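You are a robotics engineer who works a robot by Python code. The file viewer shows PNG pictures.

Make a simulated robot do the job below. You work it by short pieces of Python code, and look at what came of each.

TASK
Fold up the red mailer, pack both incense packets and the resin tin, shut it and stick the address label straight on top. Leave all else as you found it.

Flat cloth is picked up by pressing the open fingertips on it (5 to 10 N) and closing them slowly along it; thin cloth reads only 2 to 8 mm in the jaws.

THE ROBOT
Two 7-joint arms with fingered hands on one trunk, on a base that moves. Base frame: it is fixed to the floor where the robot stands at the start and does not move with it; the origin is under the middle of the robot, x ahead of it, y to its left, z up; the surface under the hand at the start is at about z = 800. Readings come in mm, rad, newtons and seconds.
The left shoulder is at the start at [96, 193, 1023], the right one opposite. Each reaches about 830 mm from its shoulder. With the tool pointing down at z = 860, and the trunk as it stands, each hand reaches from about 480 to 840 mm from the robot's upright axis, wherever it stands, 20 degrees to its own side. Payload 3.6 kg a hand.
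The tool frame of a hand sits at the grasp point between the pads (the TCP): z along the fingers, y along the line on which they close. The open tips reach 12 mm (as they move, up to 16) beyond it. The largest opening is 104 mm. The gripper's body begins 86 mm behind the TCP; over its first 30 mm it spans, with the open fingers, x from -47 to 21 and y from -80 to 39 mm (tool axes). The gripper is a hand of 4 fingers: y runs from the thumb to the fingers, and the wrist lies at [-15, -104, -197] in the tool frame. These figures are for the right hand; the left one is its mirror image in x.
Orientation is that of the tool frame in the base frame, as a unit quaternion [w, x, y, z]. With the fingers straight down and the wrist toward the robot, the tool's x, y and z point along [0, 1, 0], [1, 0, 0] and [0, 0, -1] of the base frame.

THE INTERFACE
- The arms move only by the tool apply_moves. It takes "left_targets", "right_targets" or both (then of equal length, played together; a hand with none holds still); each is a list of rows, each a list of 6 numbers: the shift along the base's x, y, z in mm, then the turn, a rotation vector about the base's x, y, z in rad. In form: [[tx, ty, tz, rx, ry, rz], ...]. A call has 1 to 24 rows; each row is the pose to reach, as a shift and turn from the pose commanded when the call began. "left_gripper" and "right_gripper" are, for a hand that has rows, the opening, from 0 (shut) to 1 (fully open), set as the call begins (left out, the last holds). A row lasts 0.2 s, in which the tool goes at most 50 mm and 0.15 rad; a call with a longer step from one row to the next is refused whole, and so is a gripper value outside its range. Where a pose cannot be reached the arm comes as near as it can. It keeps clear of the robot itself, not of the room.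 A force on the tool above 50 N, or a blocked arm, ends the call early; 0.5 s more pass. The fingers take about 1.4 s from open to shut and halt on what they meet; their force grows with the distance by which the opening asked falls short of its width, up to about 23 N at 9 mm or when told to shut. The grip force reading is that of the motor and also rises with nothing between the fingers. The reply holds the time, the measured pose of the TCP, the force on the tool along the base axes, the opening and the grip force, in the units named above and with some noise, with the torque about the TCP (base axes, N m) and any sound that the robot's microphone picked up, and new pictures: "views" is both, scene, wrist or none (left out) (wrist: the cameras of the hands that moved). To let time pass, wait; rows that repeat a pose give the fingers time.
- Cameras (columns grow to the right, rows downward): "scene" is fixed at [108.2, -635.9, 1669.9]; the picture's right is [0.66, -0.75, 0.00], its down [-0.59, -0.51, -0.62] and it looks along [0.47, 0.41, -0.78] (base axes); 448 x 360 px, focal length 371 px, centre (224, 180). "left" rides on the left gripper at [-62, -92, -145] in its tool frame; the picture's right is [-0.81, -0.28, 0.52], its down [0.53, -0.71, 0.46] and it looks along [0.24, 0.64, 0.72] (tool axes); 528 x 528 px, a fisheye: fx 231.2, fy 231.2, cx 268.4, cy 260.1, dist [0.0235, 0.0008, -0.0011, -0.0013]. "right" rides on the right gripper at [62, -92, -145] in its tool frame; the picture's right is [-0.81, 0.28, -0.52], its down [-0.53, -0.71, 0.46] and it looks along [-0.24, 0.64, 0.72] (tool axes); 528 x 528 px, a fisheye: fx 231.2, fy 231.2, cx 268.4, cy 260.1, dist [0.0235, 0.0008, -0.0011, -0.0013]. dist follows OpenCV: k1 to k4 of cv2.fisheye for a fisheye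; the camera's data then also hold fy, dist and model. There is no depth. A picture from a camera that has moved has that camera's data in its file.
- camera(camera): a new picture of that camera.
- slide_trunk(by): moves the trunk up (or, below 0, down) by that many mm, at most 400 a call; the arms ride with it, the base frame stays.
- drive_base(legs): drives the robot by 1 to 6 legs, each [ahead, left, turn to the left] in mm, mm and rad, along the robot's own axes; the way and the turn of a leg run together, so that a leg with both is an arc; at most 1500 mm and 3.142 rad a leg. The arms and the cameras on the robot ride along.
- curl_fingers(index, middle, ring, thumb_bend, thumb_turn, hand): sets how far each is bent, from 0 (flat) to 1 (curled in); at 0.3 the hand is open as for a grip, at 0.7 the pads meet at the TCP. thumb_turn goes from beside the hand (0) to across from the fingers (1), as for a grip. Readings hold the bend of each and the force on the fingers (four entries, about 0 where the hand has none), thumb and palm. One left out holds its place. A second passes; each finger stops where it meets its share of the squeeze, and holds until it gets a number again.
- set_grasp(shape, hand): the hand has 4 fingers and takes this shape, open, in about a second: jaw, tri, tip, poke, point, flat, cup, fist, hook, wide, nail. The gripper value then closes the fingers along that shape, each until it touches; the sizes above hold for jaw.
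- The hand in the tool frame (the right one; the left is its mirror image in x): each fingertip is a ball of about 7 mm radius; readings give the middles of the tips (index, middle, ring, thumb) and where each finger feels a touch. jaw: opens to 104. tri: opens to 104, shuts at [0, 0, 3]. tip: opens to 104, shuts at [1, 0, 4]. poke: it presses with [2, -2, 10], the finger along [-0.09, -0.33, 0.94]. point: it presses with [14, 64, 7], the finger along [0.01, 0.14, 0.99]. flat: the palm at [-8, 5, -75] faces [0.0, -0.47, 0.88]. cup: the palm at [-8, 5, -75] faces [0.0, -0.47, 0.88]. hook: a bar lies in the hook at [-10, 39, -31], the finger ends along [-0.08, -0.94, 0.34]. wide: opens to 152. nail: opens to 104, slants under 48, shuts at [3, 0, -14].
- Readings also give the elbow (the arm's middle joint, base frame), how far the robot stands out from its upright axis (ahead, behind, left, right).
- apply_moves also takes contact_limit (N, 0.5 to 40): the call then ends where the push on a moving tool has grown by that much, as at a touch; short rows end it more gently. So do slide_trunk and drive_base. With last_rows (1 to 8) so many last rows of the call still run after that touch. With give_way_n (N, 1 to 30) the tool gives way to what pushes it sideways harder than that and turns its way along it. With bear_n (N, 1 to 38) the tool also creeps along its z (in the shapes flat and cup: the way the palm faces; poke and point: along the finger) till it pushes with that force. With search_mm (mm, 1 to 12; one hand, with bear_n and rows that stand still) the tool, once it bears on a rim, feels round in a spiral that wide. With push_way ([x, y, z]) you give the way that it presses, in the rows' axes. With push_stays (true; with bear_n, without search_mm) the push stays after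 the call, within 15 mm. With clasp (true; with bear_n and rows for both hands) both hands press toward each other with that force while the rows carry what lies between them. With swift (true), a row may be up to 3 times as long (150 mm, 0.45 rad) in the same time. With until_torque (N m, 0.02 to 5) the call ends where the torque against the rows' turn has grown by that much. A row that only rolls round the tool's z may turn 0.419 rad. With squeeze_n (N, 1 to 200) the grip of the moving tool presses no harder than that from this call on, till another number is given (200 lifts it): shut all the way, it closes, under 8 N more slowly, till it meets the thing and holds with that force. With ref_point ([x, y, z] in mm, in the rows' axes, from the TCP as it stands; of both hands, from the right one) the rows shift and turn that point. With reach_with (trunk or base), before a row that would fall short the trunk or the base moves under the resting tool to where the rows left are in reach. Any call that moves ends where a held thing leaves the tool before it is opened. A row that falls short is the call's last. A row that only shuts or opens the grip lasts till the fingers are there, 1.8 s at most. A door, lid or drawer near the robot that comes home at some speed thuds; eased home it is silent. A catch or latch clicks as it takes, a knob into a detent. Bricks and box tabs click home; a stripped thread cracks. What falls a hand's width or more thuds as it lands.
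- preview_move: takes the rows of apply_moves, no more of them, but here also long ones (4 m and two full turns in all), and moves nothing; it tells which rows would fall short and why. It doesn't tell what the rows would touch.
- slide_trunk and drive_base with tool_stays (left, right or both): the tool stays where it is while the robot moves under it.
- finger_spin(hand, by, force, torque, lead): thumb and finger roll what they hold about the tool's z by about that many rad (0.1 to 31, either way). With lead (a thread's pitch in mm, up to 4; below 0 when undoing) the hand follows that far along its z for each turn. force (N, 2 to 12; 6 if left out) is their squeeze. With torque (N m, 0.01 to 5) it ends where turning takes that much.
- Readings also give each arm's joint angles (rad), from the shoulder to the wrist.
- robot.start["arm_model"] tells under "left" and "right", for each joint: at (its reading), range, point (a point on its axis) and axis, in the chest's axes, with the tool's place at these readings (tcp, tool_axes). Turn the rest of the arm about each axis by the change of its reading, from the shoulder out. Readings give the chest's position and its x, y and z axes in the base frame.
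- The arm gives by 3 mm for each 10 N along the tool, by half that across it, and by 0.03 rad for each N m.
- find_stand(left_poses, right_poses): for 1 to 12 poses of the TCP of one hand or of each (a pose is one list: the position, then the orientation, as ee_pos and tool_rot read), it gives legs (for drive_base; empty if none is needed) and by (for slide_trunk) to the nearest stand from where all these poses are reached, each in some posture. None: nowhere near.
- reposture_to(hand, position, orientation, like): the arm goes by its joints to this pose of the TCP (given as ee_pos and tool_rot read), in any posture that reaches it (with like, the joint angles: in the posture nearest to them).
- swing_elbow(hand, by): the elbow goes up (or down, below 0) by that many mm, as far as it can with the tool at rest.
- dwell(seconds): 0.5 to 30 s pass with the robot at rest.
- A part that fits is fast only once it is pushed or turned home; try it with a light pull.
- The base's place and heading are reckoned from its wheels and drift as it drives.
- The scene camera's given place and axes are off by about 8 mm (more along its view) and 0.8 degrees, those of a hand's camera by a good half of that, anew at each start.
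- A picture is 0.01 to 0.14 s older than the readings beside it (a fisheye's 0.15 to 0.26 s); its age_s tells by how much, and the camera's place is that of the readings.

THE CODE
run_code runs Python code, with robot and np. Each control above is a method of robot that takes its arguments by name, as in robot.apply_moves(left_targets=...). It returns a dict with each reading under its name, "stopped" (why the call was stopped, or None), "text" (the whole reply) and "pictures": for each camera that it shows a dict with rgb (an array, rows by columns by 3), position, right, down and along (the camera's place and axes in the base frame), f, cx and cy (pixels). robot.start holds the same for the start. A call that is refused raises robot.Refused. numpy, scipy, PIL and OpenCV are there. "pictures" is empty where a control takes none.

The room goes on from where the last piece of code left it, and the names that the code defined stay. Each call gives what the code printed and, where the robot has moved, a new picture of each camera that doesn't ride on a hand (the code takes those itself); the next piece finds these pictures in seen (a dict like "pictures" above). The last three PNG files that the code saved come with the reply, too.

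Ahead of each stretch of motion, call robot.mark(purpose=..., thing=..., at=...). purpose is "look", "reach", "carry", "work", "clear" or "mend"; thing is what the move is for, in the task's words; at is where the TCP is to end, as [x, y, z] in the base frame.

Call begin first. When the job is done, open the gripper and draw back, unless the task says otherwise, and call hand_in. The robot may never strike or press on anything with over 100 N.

Request:
begin()

```text
The code runs in /workdir/runs/start0.
time: 0.0
left_ee_pos: [581.9, 26.6, 1060.9]
left_tool_rot: [0.0, 0.707, 0.707, 0.0]
left_contact_force: [0.0, 0.0, -0.4]
left_wrist_torque: [0.0, 0.0, 0.01]
left_finger_gap: 103.5
left_gripper_force: 0.0
left_shape: jaw
left_bend: [0.3, 0.3, 0.3, 0.3, 0.97]
left_finger forces: [0.0, 0.1, 0.0, 0.0, 0.0, 0.0]
left_fingertips: [[-6.1, 57.9, 3.9], [10.9, 58.8, 4.4], [28.4, 59.7, -0.8], [0.0, -60.4, 1.4]]
left_joint angles: [2.299, 0.246, -0.876, 1.538, 0.944, -2.011, 0.951]
left_elbow: [399.2, 248.1, 1067.7]
right_ee_pos: [413.5, -289.1, 1077.4]
right_tool_rot: [0.0, 0.707, 0.707, 0.0]
right_contact_force: [0.4, 0.4, 0.0]
right_wrist_torque: [0.0, 0.01, -0.04]
right_finger_gap: 103.7
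right_gripper_force: 0.1
right_shape: jaw
right_bend: [0.3, 0.3, 0.3, 0.3, 0.97]
right_finger forces: [0.1, 0.0, 0.0, 0.1, 0.0, 0.0]
right_fingertips: [[5.7, 57.4, 3.2], [-10.9, 59.0, 3.6], [-27.7, 59.4, 0.2], [1.1, -59.3, 2.4]]
right_joint angles: [2.311, 1.189, -0.658, 2.107, -1.541, 2.011, -2.309]
right_elbow: [224.7, -474.7, 1057.3]
trunk travel left (down, up): [-250.0, 286.0]
robot x, y, heading: [-0.3, 1.4, 0.002]
stands out: [657.0, 292.0, 321.0, 551.0]
chest position: [80.3, -0.0, 1034.4]
chest axes: [[0.8012, 0.0, -0.5984], [0.0, 1.0, 0.0], [0.5984, 0.0, 0.8012]]
at 0 s; pictures: scene
```

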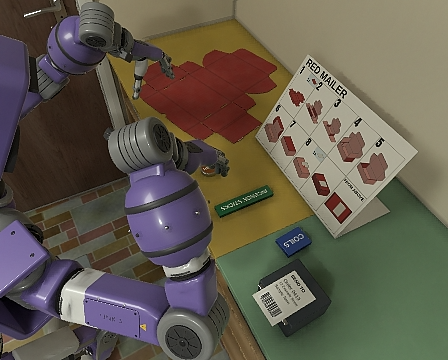

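```python
from PIL import Image
import cv2, json
print(robot.start.keys())
def save(p,name,s=1):
    im=Image.fromarray(p['rgb'])
    if s!=1: im=im.resize((int(im.width*s),int(im.height*s)),Image.LANCZOS)
    im.save(name)
P={}
for c in ['scene','left','right']:
    r=robot.camera(camera=c)
    p=r['pictures'][c]; P[c]=p
    print(c,{k:v for k,v in p.items() if k!='rgb'})
save(P['scene'],'scene.png',3)
save(P['left'],'left.png',2)
save(P['right'],'right.png',2)
print(robot.start['arm_model'])
```

```text
dict_keys(['stopped', 'text', 'time', 'left_ee_pos', 'left_tool_rot', 'left_contact_force', 'left_wrist_torque', 'left_finger_gap', 'left_gripper_force', 'left_shape', 'left_bend', 'left_finger forces', 'left_fingertips', 'left_joint angles', 'left_elbow', 'right_ee_pos', 'right_tool_rot', 'right_contact_force', 'right_wrist_torque', 'right_finger_gap', 'right_gripper_force', 'right_shape', 'right_bend', 'right_finger forces', 'right_fingertips', 'right_joint angles', 'right_elbow', 'trunk travel left (down, up)', 'robot x, y, heading', 'stands out', 'chest position', 'chest axes', 'pictures', 'arm_model'])
scene {'position': array([ 108.2, -635.9, 1669.9]), 'right': array([ 0.6566, -0.7542,  0.    ]), 'down': array([-0.5888, -0.5126, -0.6249]), 'along': array([ 0.4713,  0.4103, -0.7807]), 'f': 371.4, 'cx': 224.0, 'cy': 180.0, 'age_s': 0.041}
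left {'position': array([ 489.4,  -34.8, 1204.5]), 'right': array([-0.2759, -0.8105, -0.5166]), 'down': array([-0.7144,  0.5325, -0.4539]), 'along': array([ 0.6431,  0.2438, -0.7259]), 'f': 231.2, 'cx': 268.4, 'cy': 260.1, 'fy': 231.2, 'dist': array([ 0.0235,  0.0008, -0.0011, -0.0013]), 'model': 'fisheye', 'age_s': 0.249}
right {'position': array([ 323.2, -225.2, 1222.6]), 'right': array([ 0.2745, -0.8103,  0.5177]), 'down': array([-0.714 , -0.5324, -0.4548]), 'along': array([ 0.6442, -0.2448, -0.7247]), 'f': 231.2, 'cx': 268.4, 'cy': 260.1, 'fy': 231.2, 'dist': array([ 0.0235,  0.0008, -0.0011, -0.0013]), 'model': 'fisheye', 'age_s': 0.171}
{'left': {'at': [2.2979, 0.24574, -0.87616, 1.53711, 0.9451, -2.0101, 0.95086], 'range': [[-1.15192, 2.96706], [-0.40143, 2.56563], [-2.56563, 2.56563], [0.03491, 2.51327], [-2.86234, 2.86234], [-2.00713, 2.00713], [-3.00197, 3.00197]], 'point': [[20.0, 124.6, 0.0], [20.0, 192.6, 0.0], [87.8, 215.4, 60.3], [237.8, 246.8, 218.7], [235.1, 186.7, 294.4], [183.9, 42.5, 416.6], [236.7, 42.5, 401.2]], 'axis': [[0.0, -1.0, 0.0], [-0.6647, 0.0, 0.7471], [-0.7247, -0.2433, -0.6447], [0.627, -0.6208, -0.4705], [0.2612, 0.7366, -0.6239], [-0.2276, -0.5811, -0.7814], [-0.9601, 0.0, 0.2797]], 'slides': [False, False, False, False, False, False, False], 'tcp': [385.7, 27.5, 321.1], 'tool_axes': [[0.0, 1.0, 0.0], [0.8012, 0.0, 0.5984], [0.5984, 0.0, -0.8012]]}, 'right': {'at': [2.31029, 1.18909, -0.65834, 2.10626, -1.54147, 2.00992, -2.30907], 'range': [[-1.15192, 2.96706], [-0.40143, 2.56563], [-2.56563, 2.56563], [0.03491, 2.51327], [-2.86234, 2.86234], [-2.00713, 2.00713], [-3.00197, 3.00197]], 'point': [[20.0, -124.6, 0.0], [20.0, -192.6, 0.0], [45.8, -279.5, 23.5], [102.5, -475.5, 106.5], [85.8, -433.7, 192.0], [39.2, -302.6, 329.8], [92.0, -302.6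, 314.5]], 'axis': [[0.0, -1.0, 0.0], [0.6739, 0.0, -0.7388], [0.2752, -0.9281, 0.251], [-0.9547, -0.2946, -0.0426], [-0.238, 0.6695, 0.7037], [-0.2067, 0.673, -0.7102], [0.9602, 0.0, -0.2795]], 'slides': [False, False, False, False, False, False, False], 'tcp': [241.0, -287.6, 234.4], 'tool_axes': [[0.0, 1.0, -0.0001], [0.801, 0.0001, 0.5986], [0.5986, -0.0001, -0.801]]}}
at 0 s; pictures: scene.png, left.png, right.png
```

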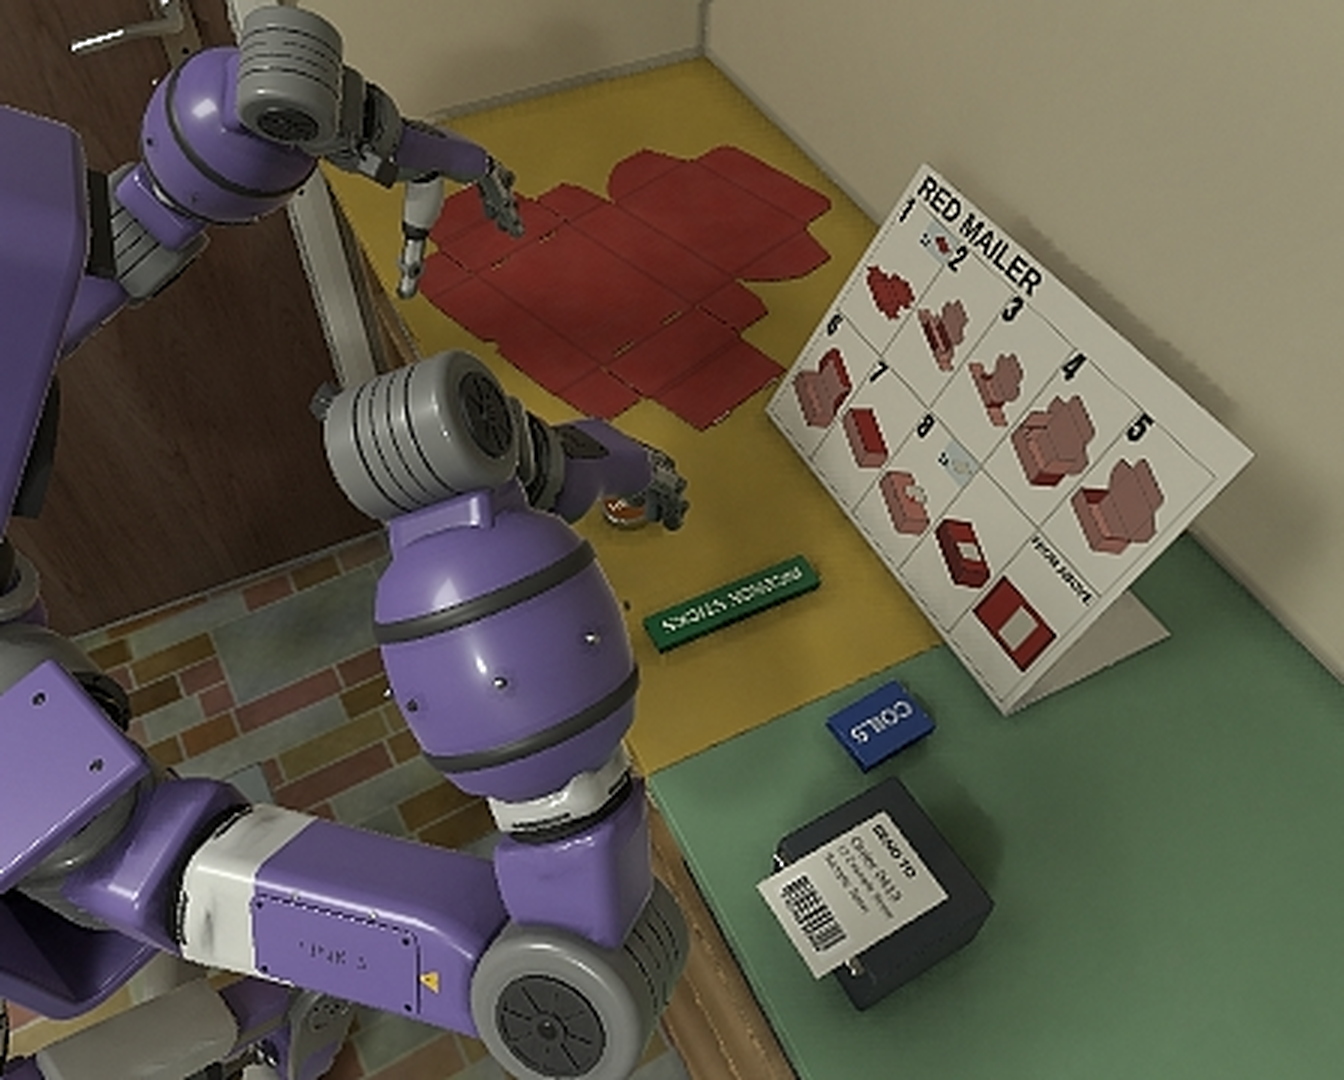

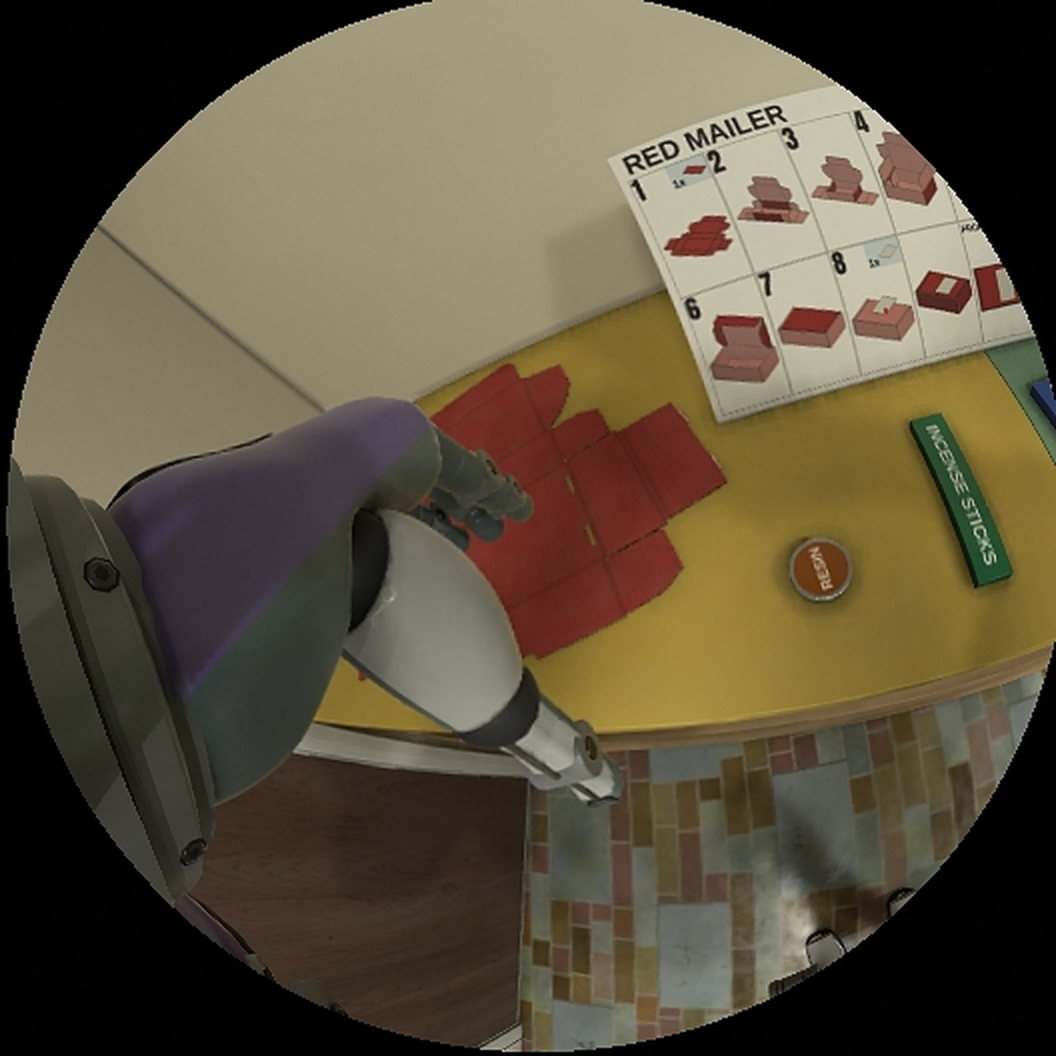

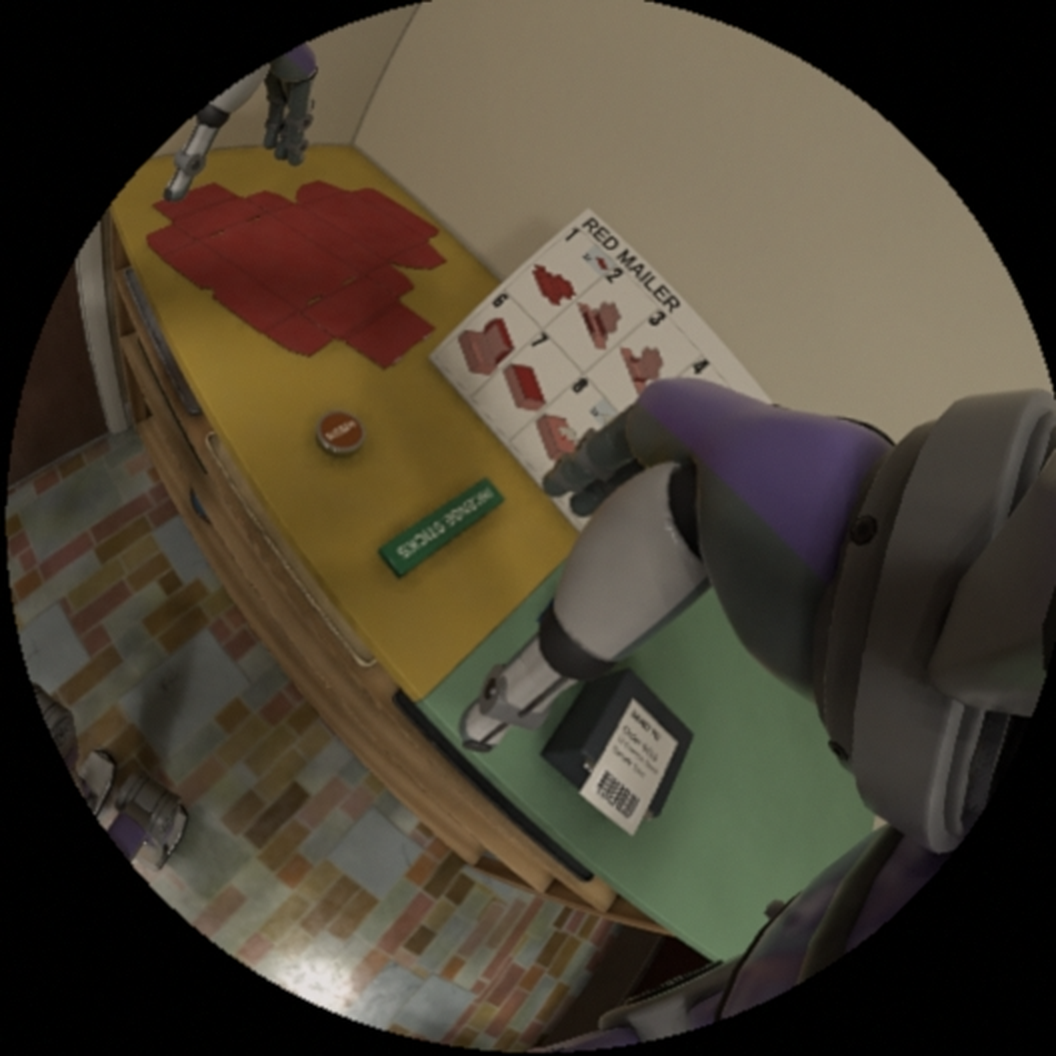

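```python
from scipy.spatial.transform import Rotation as Rot
def proj(p,X):
    X=np.asarray(X,float); d=X-p['position']
    x=d@p['right']; y=d@p['down']; z=d@p['along']
    if p.get('model')=='fisheye':
        r=np.hypot(x,y); th=np.arctan2(r,z); k=p['dist']
        td=th*(1+k[0]*th**2+k[1]*th**4+k[2]*th**6+k[3]*th**8)
        s=td/np.maximum(r,1e-9)
        return np.stack([p['f']*x*s+p['cx'],p['fy']*y*s+p['cy']],-1)
    return np.stack([p['f']*x/z+p['cx'],p['f']*y/z+p['cy']],-1)
def ray(p,u,v):
    a=(u-p['cx'])/p['f']; b=(v-p['cy'])/p.get('fy',p['f'])
    if p.get('model')=='fisheye':
        td=np.hypot(a,b); th=td; k=p['dist']
        for _ in range(20): th=td/(1+k[0]*th**2+k[1]*th**4+k[2]*th**6+k[3]*th**8)
        s=np.sin(th)/max(td,1e-9); d=a*s*p['right']+b*s*p['down']+np.cos(th)*p['along']
    else: d=a*p['right']+b*p['down']+p['along']
    return d/np.linalg.norm(d)
def onz(p,u,v,z=800):
    d=ray(p,u,v); return p['position']+d*(z-p['position'][2])/d[2]
def tri(obs):
    A=np.zeros((3,3));b=np.zeros(3)
    for p,u,v in obs:
        d=ray(p,u,v); M=np.eye(3)-np.outer(d,d); A+=M; b+=M@p['position']
    X=np.linalg.solve(A,b)
    return X,[np.round(proj(p,X)-[u,v],1) for p,u,v in obs]
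def grab(c,n=6):
    ps=[robot.camera(camera=c)['pictures'][c] for _ in range(n)]
    p=dict(ps[-1]); p['rgb']=np.mean([q['rgb'].astype(float) for q in ps],0).round().astype(np.uint8)
    for k in ['position','right','down','along']: p[k]=np.mean([q[k] for q in ps],0)
    return p
def ortho(p,x0,x1,y0,y1,z=800,s=2,grid=50,gain=1.0):
    xs=np.arange(x1,x0,-1/s); ys=np.arange(y1,y0,-1/s)
    X,Y=np.meshgrid(xs,ys,indexing='ij')
    uv=proj(p,np.stack([X,Y,np.full_like(X,z)],-1)).astype(np.float32)
    im=cv2.remap(p['rgb'],uv[...,0]-0.5*0,uv[...,1]-0.5*0,cv2.INTER_CUBIC)
    im=np.clip(im*gain,0,255).astype(np.uint8).copy()
    if grid:
        for x in np.arange(np.ceil(x0/grid)*grid,x1,grid):
            r=int((x1-x)*s); cv2.putText(im,str(int(x)),(2,r),0,0.45,(255,255,255),1)
            for y in np.arange(np.ceil(y0/grid)*grid,y1,grid):
                c=int((y1-y)*s); cv2.drawMarker(im,(c,r),(0,255,255),0,7,1)
        for y in np.arange(np.ceil(y0/grid)*grid,y1,grid):
            c=int((y1-y)*s); cv2.putText(im,str(int(y)),(c-12,12),0,0.45,(255,255,255),1)
    return im
P0={c:grab(c,10) for c in ['scene','left','right']}
for c in P0:
    Image.fromarray(ortho(P0[c],380,1080,-250,600,s=1.5,gain=1.4)).save(c+'_o.png')
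```

```text
at 0 s; pictures: scene_o.png, left_o.png, right_o.png
```

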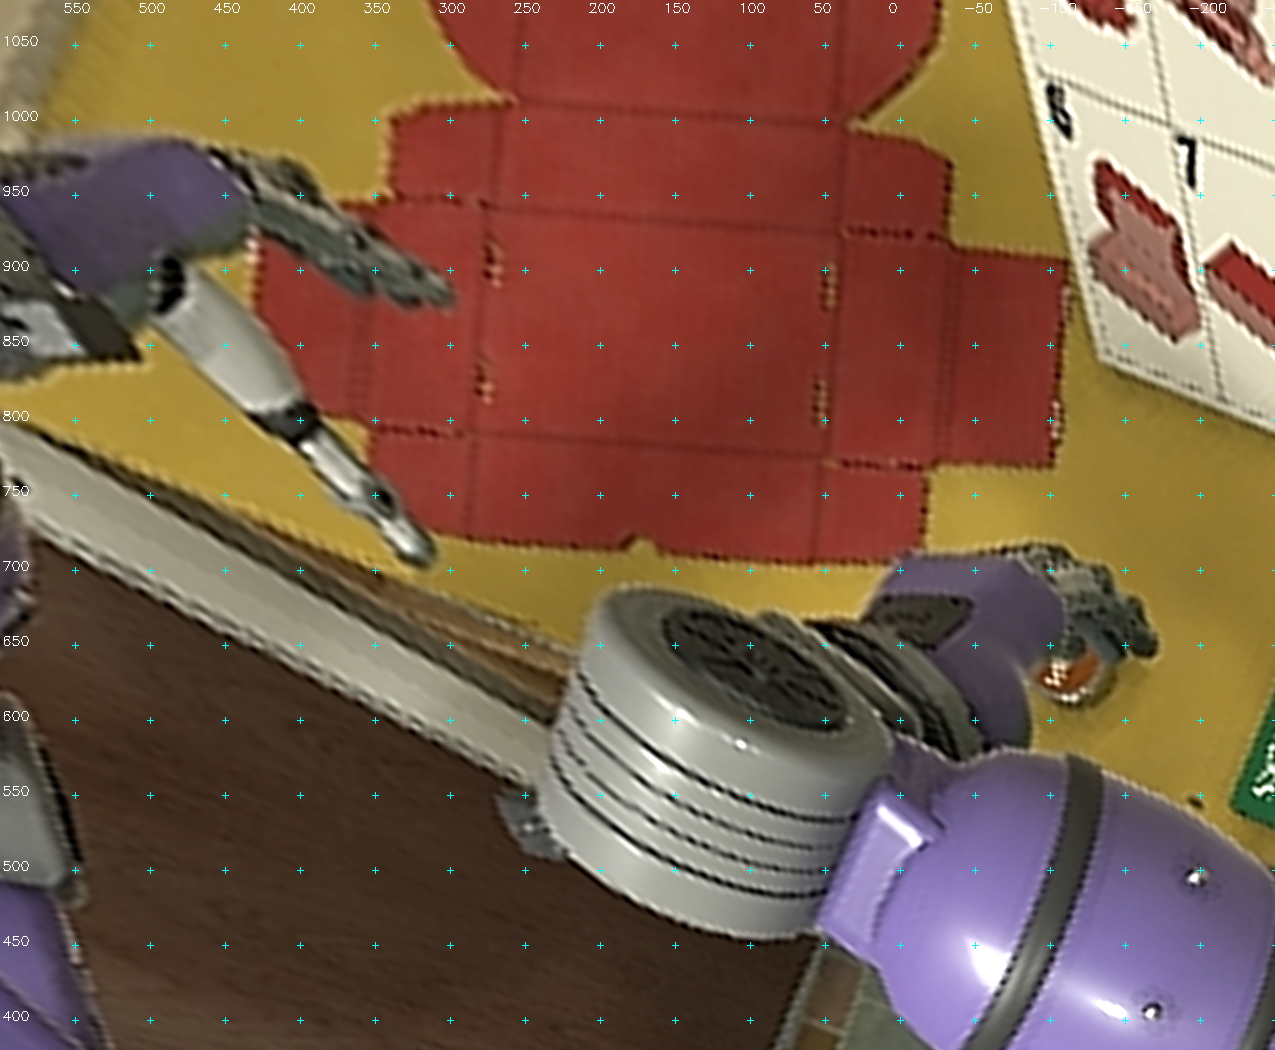

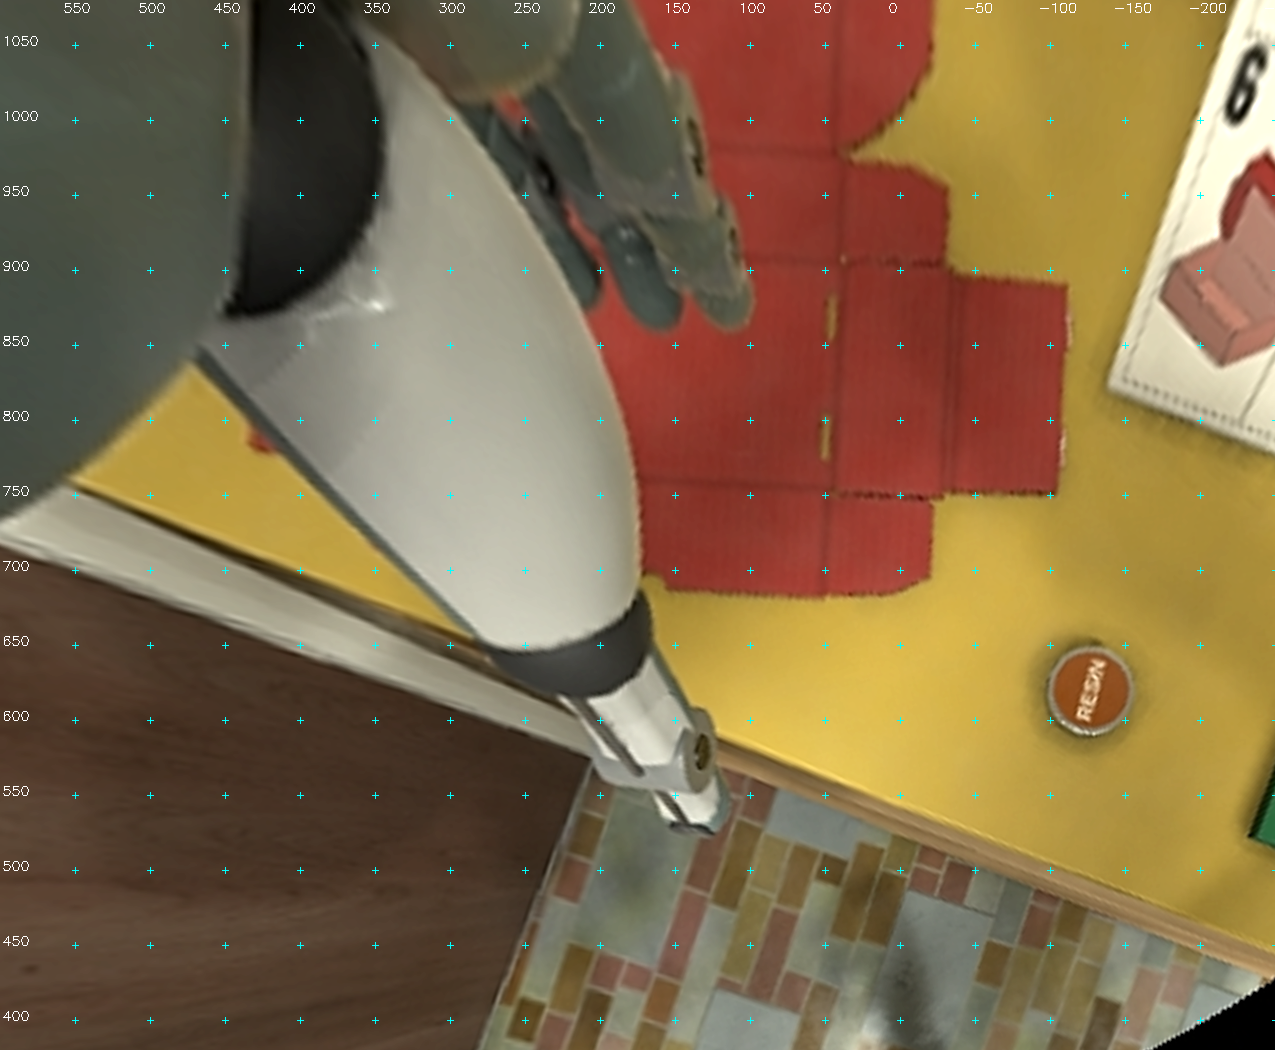

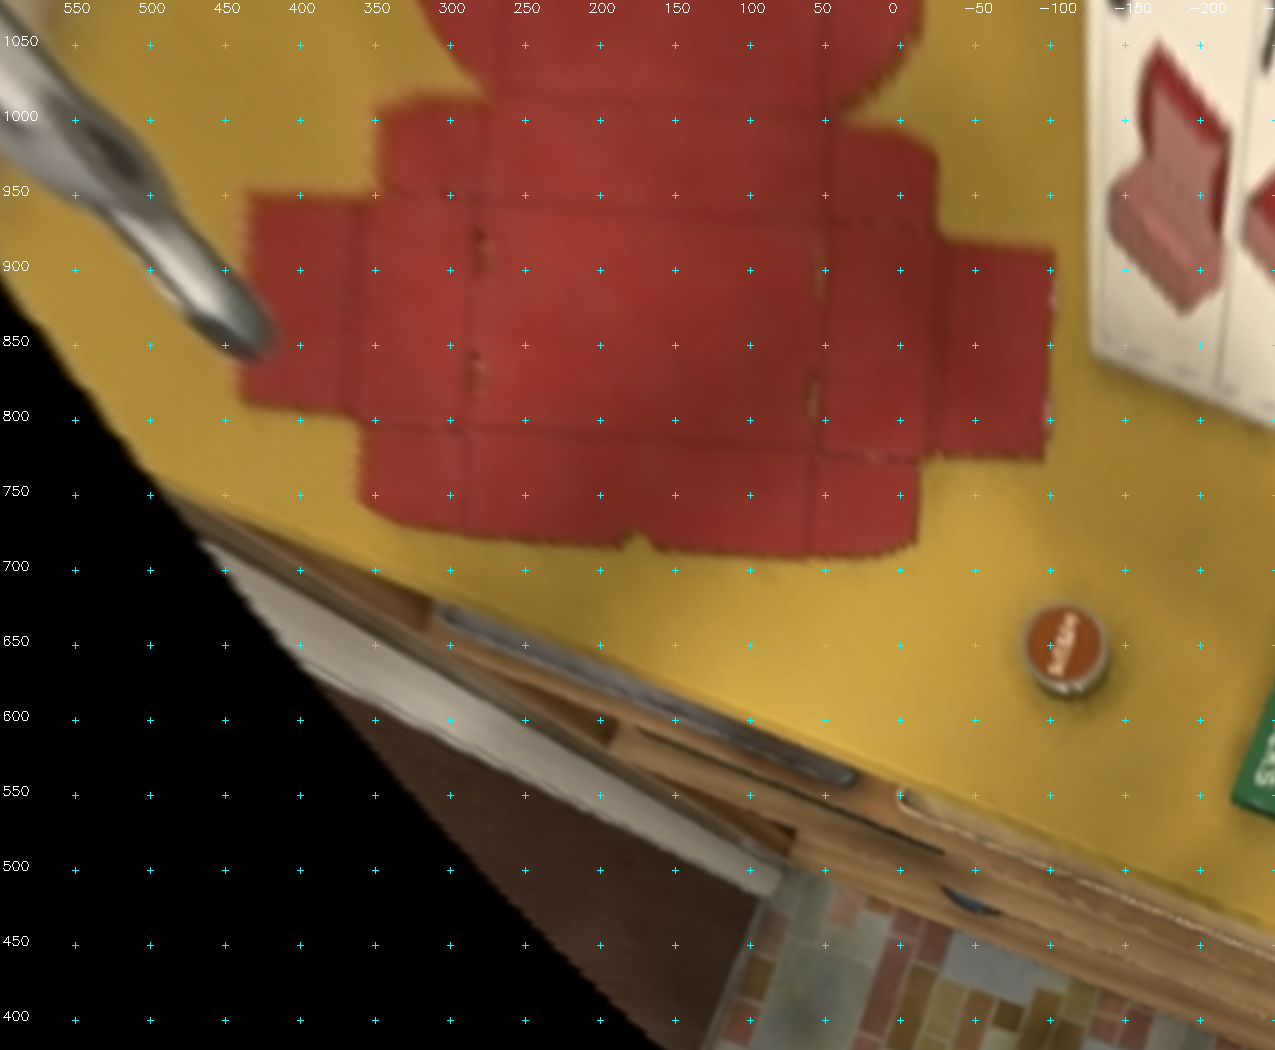

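```python
Image.fromarray(ortho(P0['scene'],100,1400,-900,650,s=0.85,grid=100,gain=1.4)).save('scene_o.png')
# card
def card(p,corn,name):
    X=np.array(corn,np.float32)
    H=cv2.getPerspectiveTransform(X,np.array([[0,0],[1400,0],[1400,900],[0,900]],np.float32))
    Image.fromarray(cv2.warpPerspective(p['rgb'],H,(1400,900),flags=cv2.INTER_CUBIC)).save(name)
card(P0['scene'],np.array([[923,162],[1254,454],[1006,714],[766,410]])/3,'card.png')
im=Image.fromarray(P0['left']['rgb']).crop((295,35,528,220)).resize((233*6,185*6),Image.LANCZOS); im.save('cardl.png')
```

```text
at 0 s; pictures: scene_o.png, card.png, cardl.png
```

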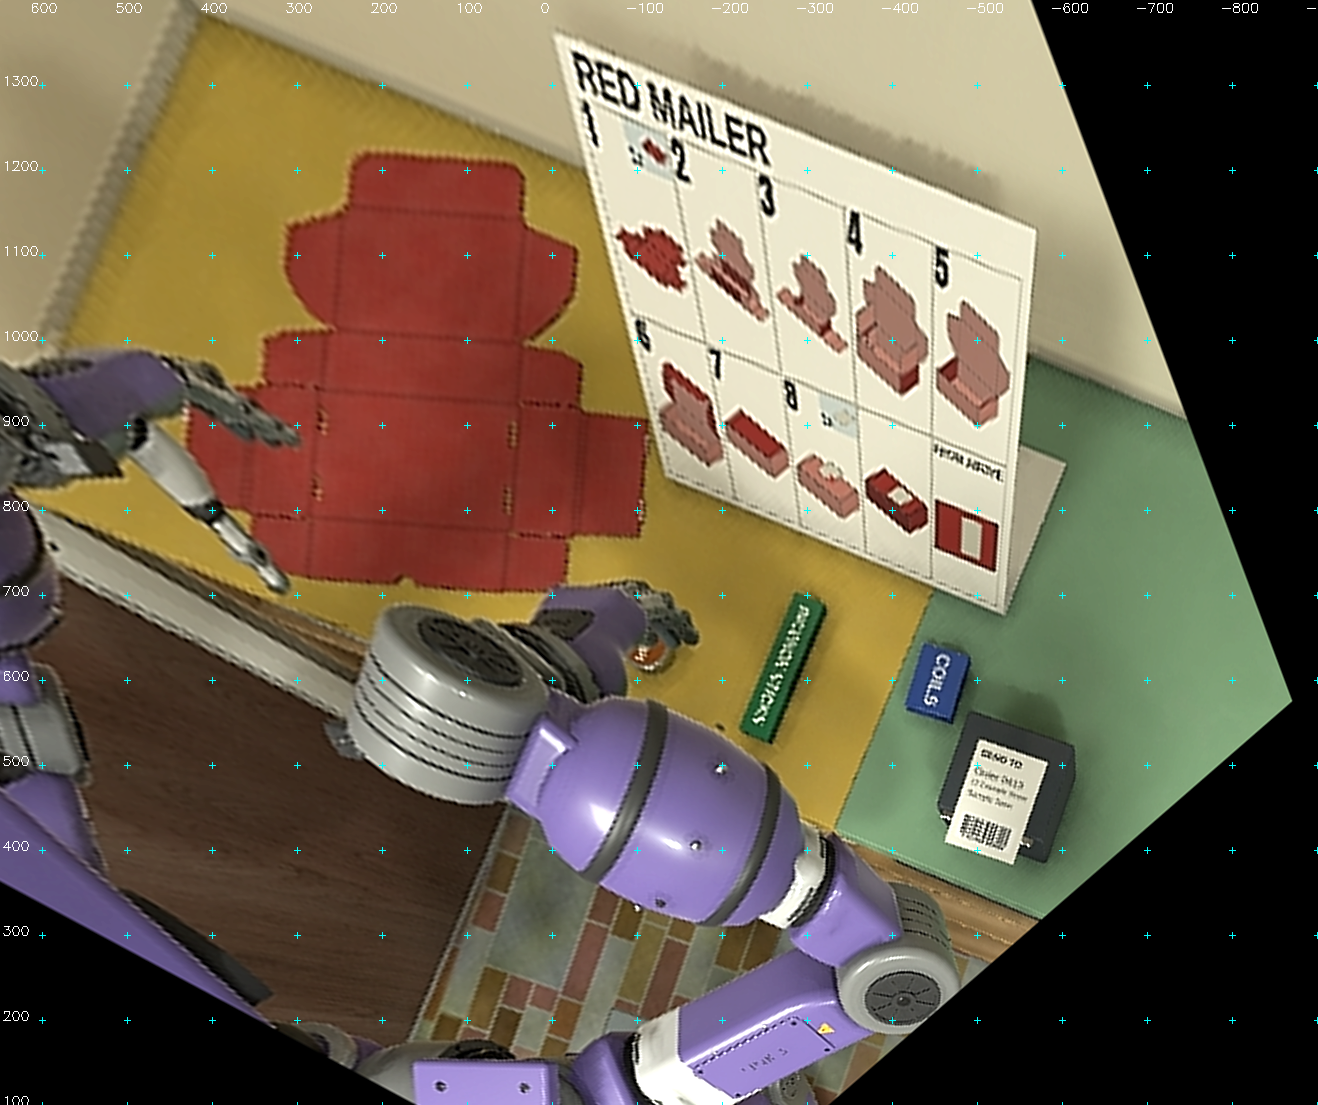

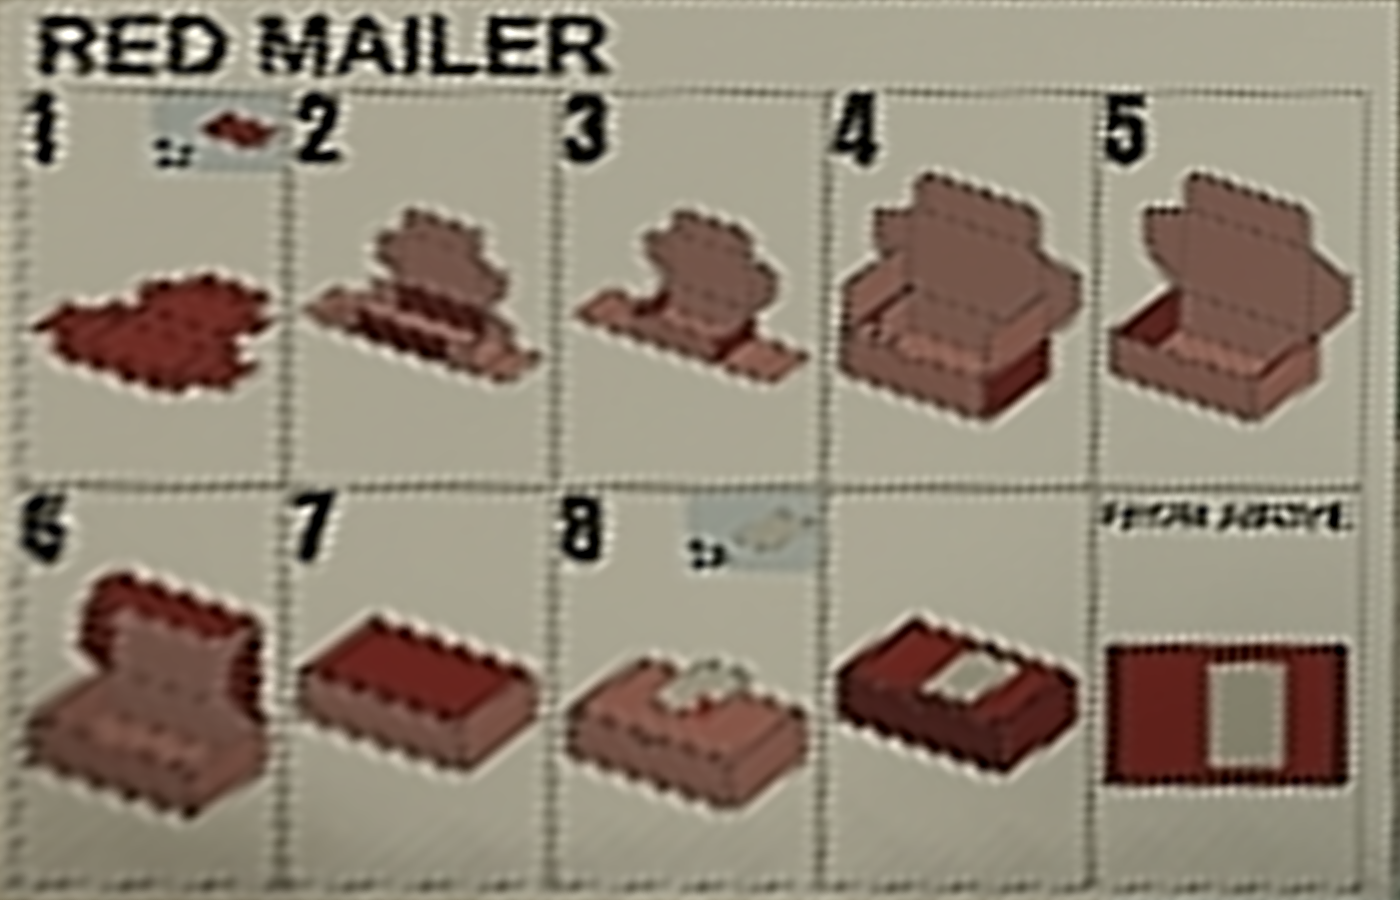

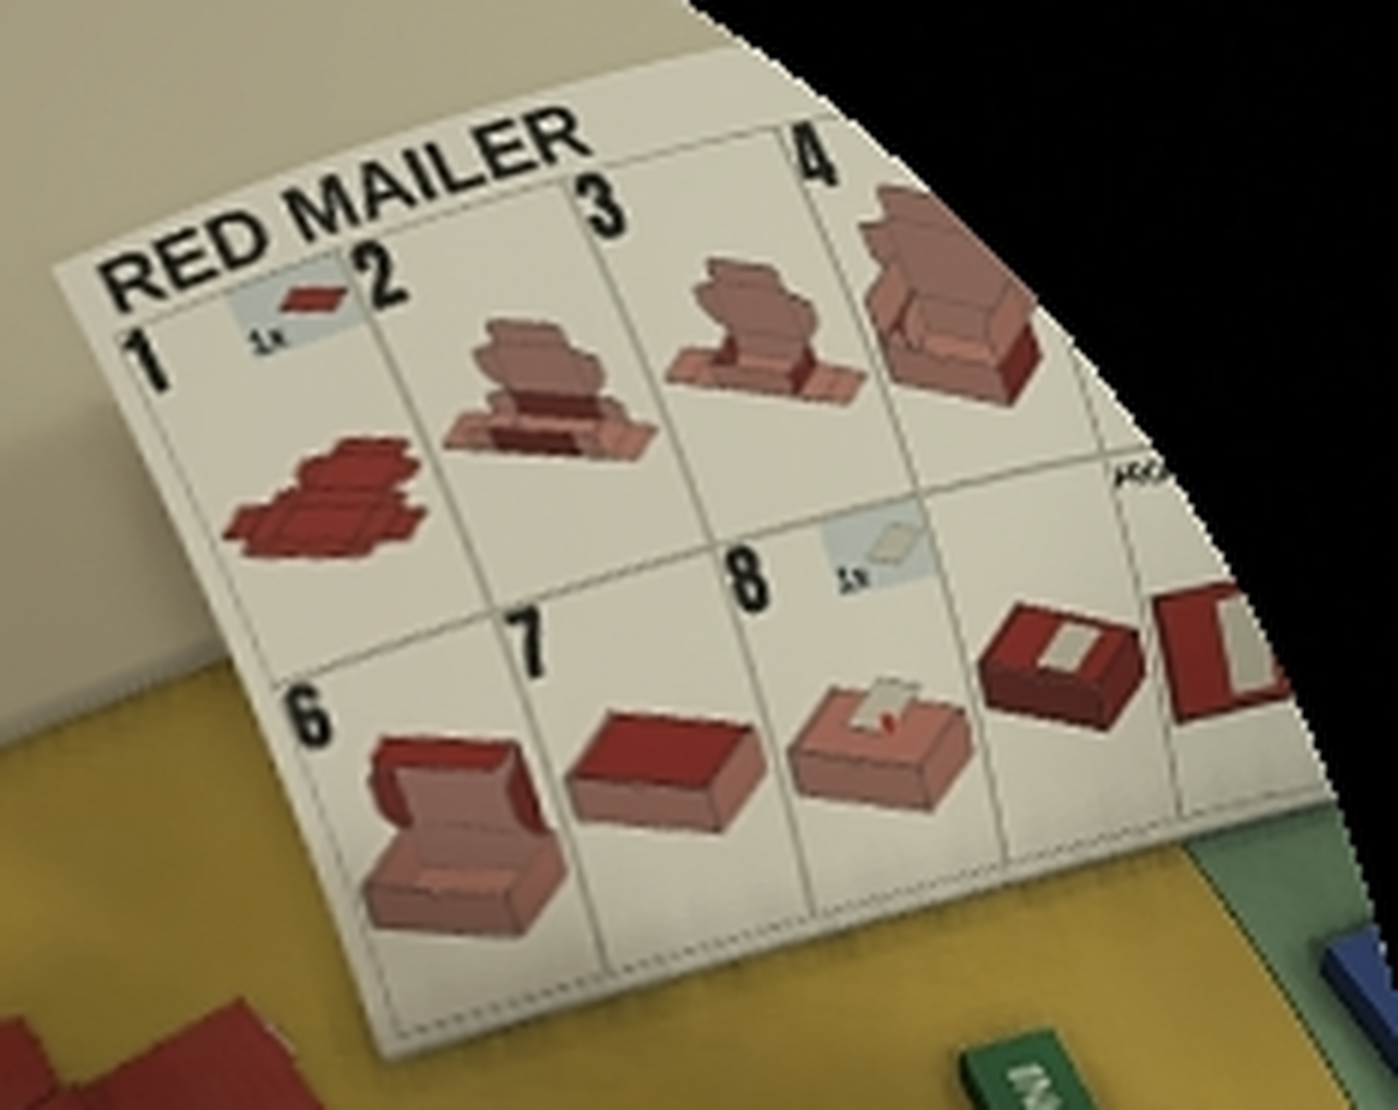

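```python
import time
S=robot.start
AM=S['arm_model']
def q2R(q): return Rot.from_quat([q[1],q[2],q[3],q[0]]).as_matrix()
def R2q(R):
    q=Rot.from_matrix(R).as_quat(); q=np.array([q[3],q[0],q[1],q[2]]); return q if q[0]>=0 else -q
def fk(h,q,cp,ca):
    m=AM[h]; R=np.eye(3); t=np.zeros(3); pts=[]; axs=[]
    for i in range(7):
        p=R@np.array(m['point'][i])+t; a=R@np.array(m['axis'][i]); a/=np.linalg.norm(a)
        pts.append(p); axs.append(a)
        Ri=Rot.from_rotvec(a*(q[i]-m['at'][i])).as_matrix()
        R=Ri@R; t=Ri@(t-p)+p
    C=np.array(ca).T
    tcp=C@(R@np.array(m['tcp'])+t)+cp
    T=C@R@np.array(m['tool_axes']).T
    return tcp,T,np.array(pts)@C.T+cp,np.array(axs)@C.T
for h in ['left','right']:
    tcp,T,pts,axs=fk(h,S[h+'_joint angles'],np.array(S['chest position']),S['chest axes'])
    print(h,tcp.round(1),S[h+'_ee_pos']); print(T.round(3)); print(pts.round(0)); print(((pts-tcp)@T).round(1)[4:], (axs@T).round(3)[6])
# triangulate a few points
sc,le,ri=P0['scene'],P0['left'],P0['right']
print('card TL',tri([(sc,923/3,162/3),(le,609/2,157/2),(ri,589/2,208/2)]))
print('card BL',tri([(sc,766/3,410/3),(le,719/2,423/2),(ri,430/2,357/2)]))
print('inner R front',tri([(sc,703/3,430/3),(le,727/2,482/2),(ri,387/2,369/2)]))
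print('inner R back',tri([(sc,785/3,371/3),(le,671/2,403/2),(ri,435/2,327/2)]))
print('tin',tri([(le,820/2,568/2),(ri,341/2,429/2)]))
print('corner',tri([(sc,703/3,57/3),(ri,353/2,147/2)]))
d=[0,0.7071,0.7071,0]
print(robot.find_stand(left_poses=[[850,160,810]+d,[860,440,810]+d,[700,170,810]+d,[1000,300,810]+d],right_poses=[[850,160,810]+d,[830,-110,810]+d,[700,170,810]+d,[1000,0,810]+d]))
```

```text
left [ 581.4   27.8 1061.5] [581.9, 26.6, 1060.9]
[[-0.001  1.     0.002]
 [ 1.     0.001  0.001]
 [ 0.001  0.002 -1.   ]]
[[  96.  125. 1022.]
 [  96.  193. 1022.]
 [ 187.  215. 1030.]
 [ 402.  247. 1068.]
 [ 445.  187. 1130.]
 [ 476.   43. 1259.]
 [ 510.   43. 1215.]]
[[ 159.2 -136.5  -68.6]
 [  15.  -104.5 -197.3]
 [  15.   -71.4 -153.3]] [ 0.    -0.602 -0.799]
right [ 413.3 -287.6 1078.1] [413.5, -289.1, 1077.4]
[[-0.     1.     0.   ]
 [ 1.     0.    -0.001]
 [-0.001  0.    -1.   ]]
[[  96. -125. 1022.]
 [  96. -193. 1022.]
 [ 131. -279. 1026.]
 [ 226. -475. 1058.]
 [ 264. -434. 1137.]
 [ 309. -302. 1275.]
 [ 342. -302. 1231.]]
[[-146.  -149.5  -58.8]
 [ -15.  -104.5 -197.2]
 [ -15.   -71.4 -153.4]] [0.    0.602 0.799]
card TL (array([ 972.53944802, -195.07465601, 1066.96026999]), [array([-1.2,  0.4]), array([-2.6, -0.4]), array([1.5, 1.9])])
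card BL (array([ 826.14455426, -138.13339181,  808.94182729]), [array([-2. ,  0.6]), array([-2.6, -4. ]), array([0.1, 2.6])])
inner R front (array([ 757.32328702, -105.49887781,  808.98866866]), [array([-2.2,  0.6]), array([-2.2, -5.4]), array([-0.6,  2.6])])
inner R back (array([ 896.61400366, -111.37528739,  803.80390991]), [array([-1.8, -0.1]), array([-2.4, -3.2]), array([0.2, 3. ])])
tin (array([ 608.64328616, -119.77087192,  847.90361456]), [array([ 0.4, -3.6]), array([-2.6,  0.8])])
corner (array([1376.89588999,  409.66501813,  803.16007861]), [array([-0.6, -0.6]), array([0.4, 0.6])])
{'stopped': None, 'text': 'legs: [[300.0, 150.0, 0.0]]\nby: -100.0', 'legs': [[300.0, 150.0, 0.0]], 'by': -100.0, 'pictures': {}}
at 0 s; pictures: scene
```

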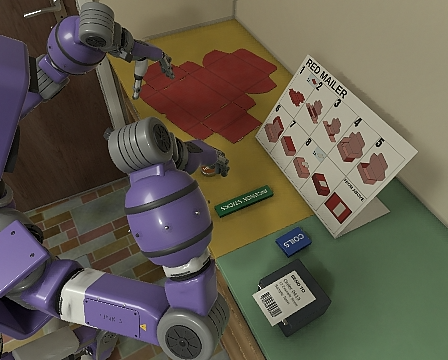

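```python
Image.fromarray(ortho(P0['left'],-300,700,-600,600,z=100,s=0.9,grid=100,gain=1.6)).save('a.png')
Image.fromarray(ortho(P0['right'],-300,700,-600,600,z=100,s=0.9,grid=100,gain=1.6)).save('b.png')
Image.fromarray(ortho(P0['scene'],-400,600,-600,600,z=100,s=0.9,grid=100,gain=1.6)).save('c.png')
```

```text
at 0 s; pictures: a.png, b.png, c.png
```

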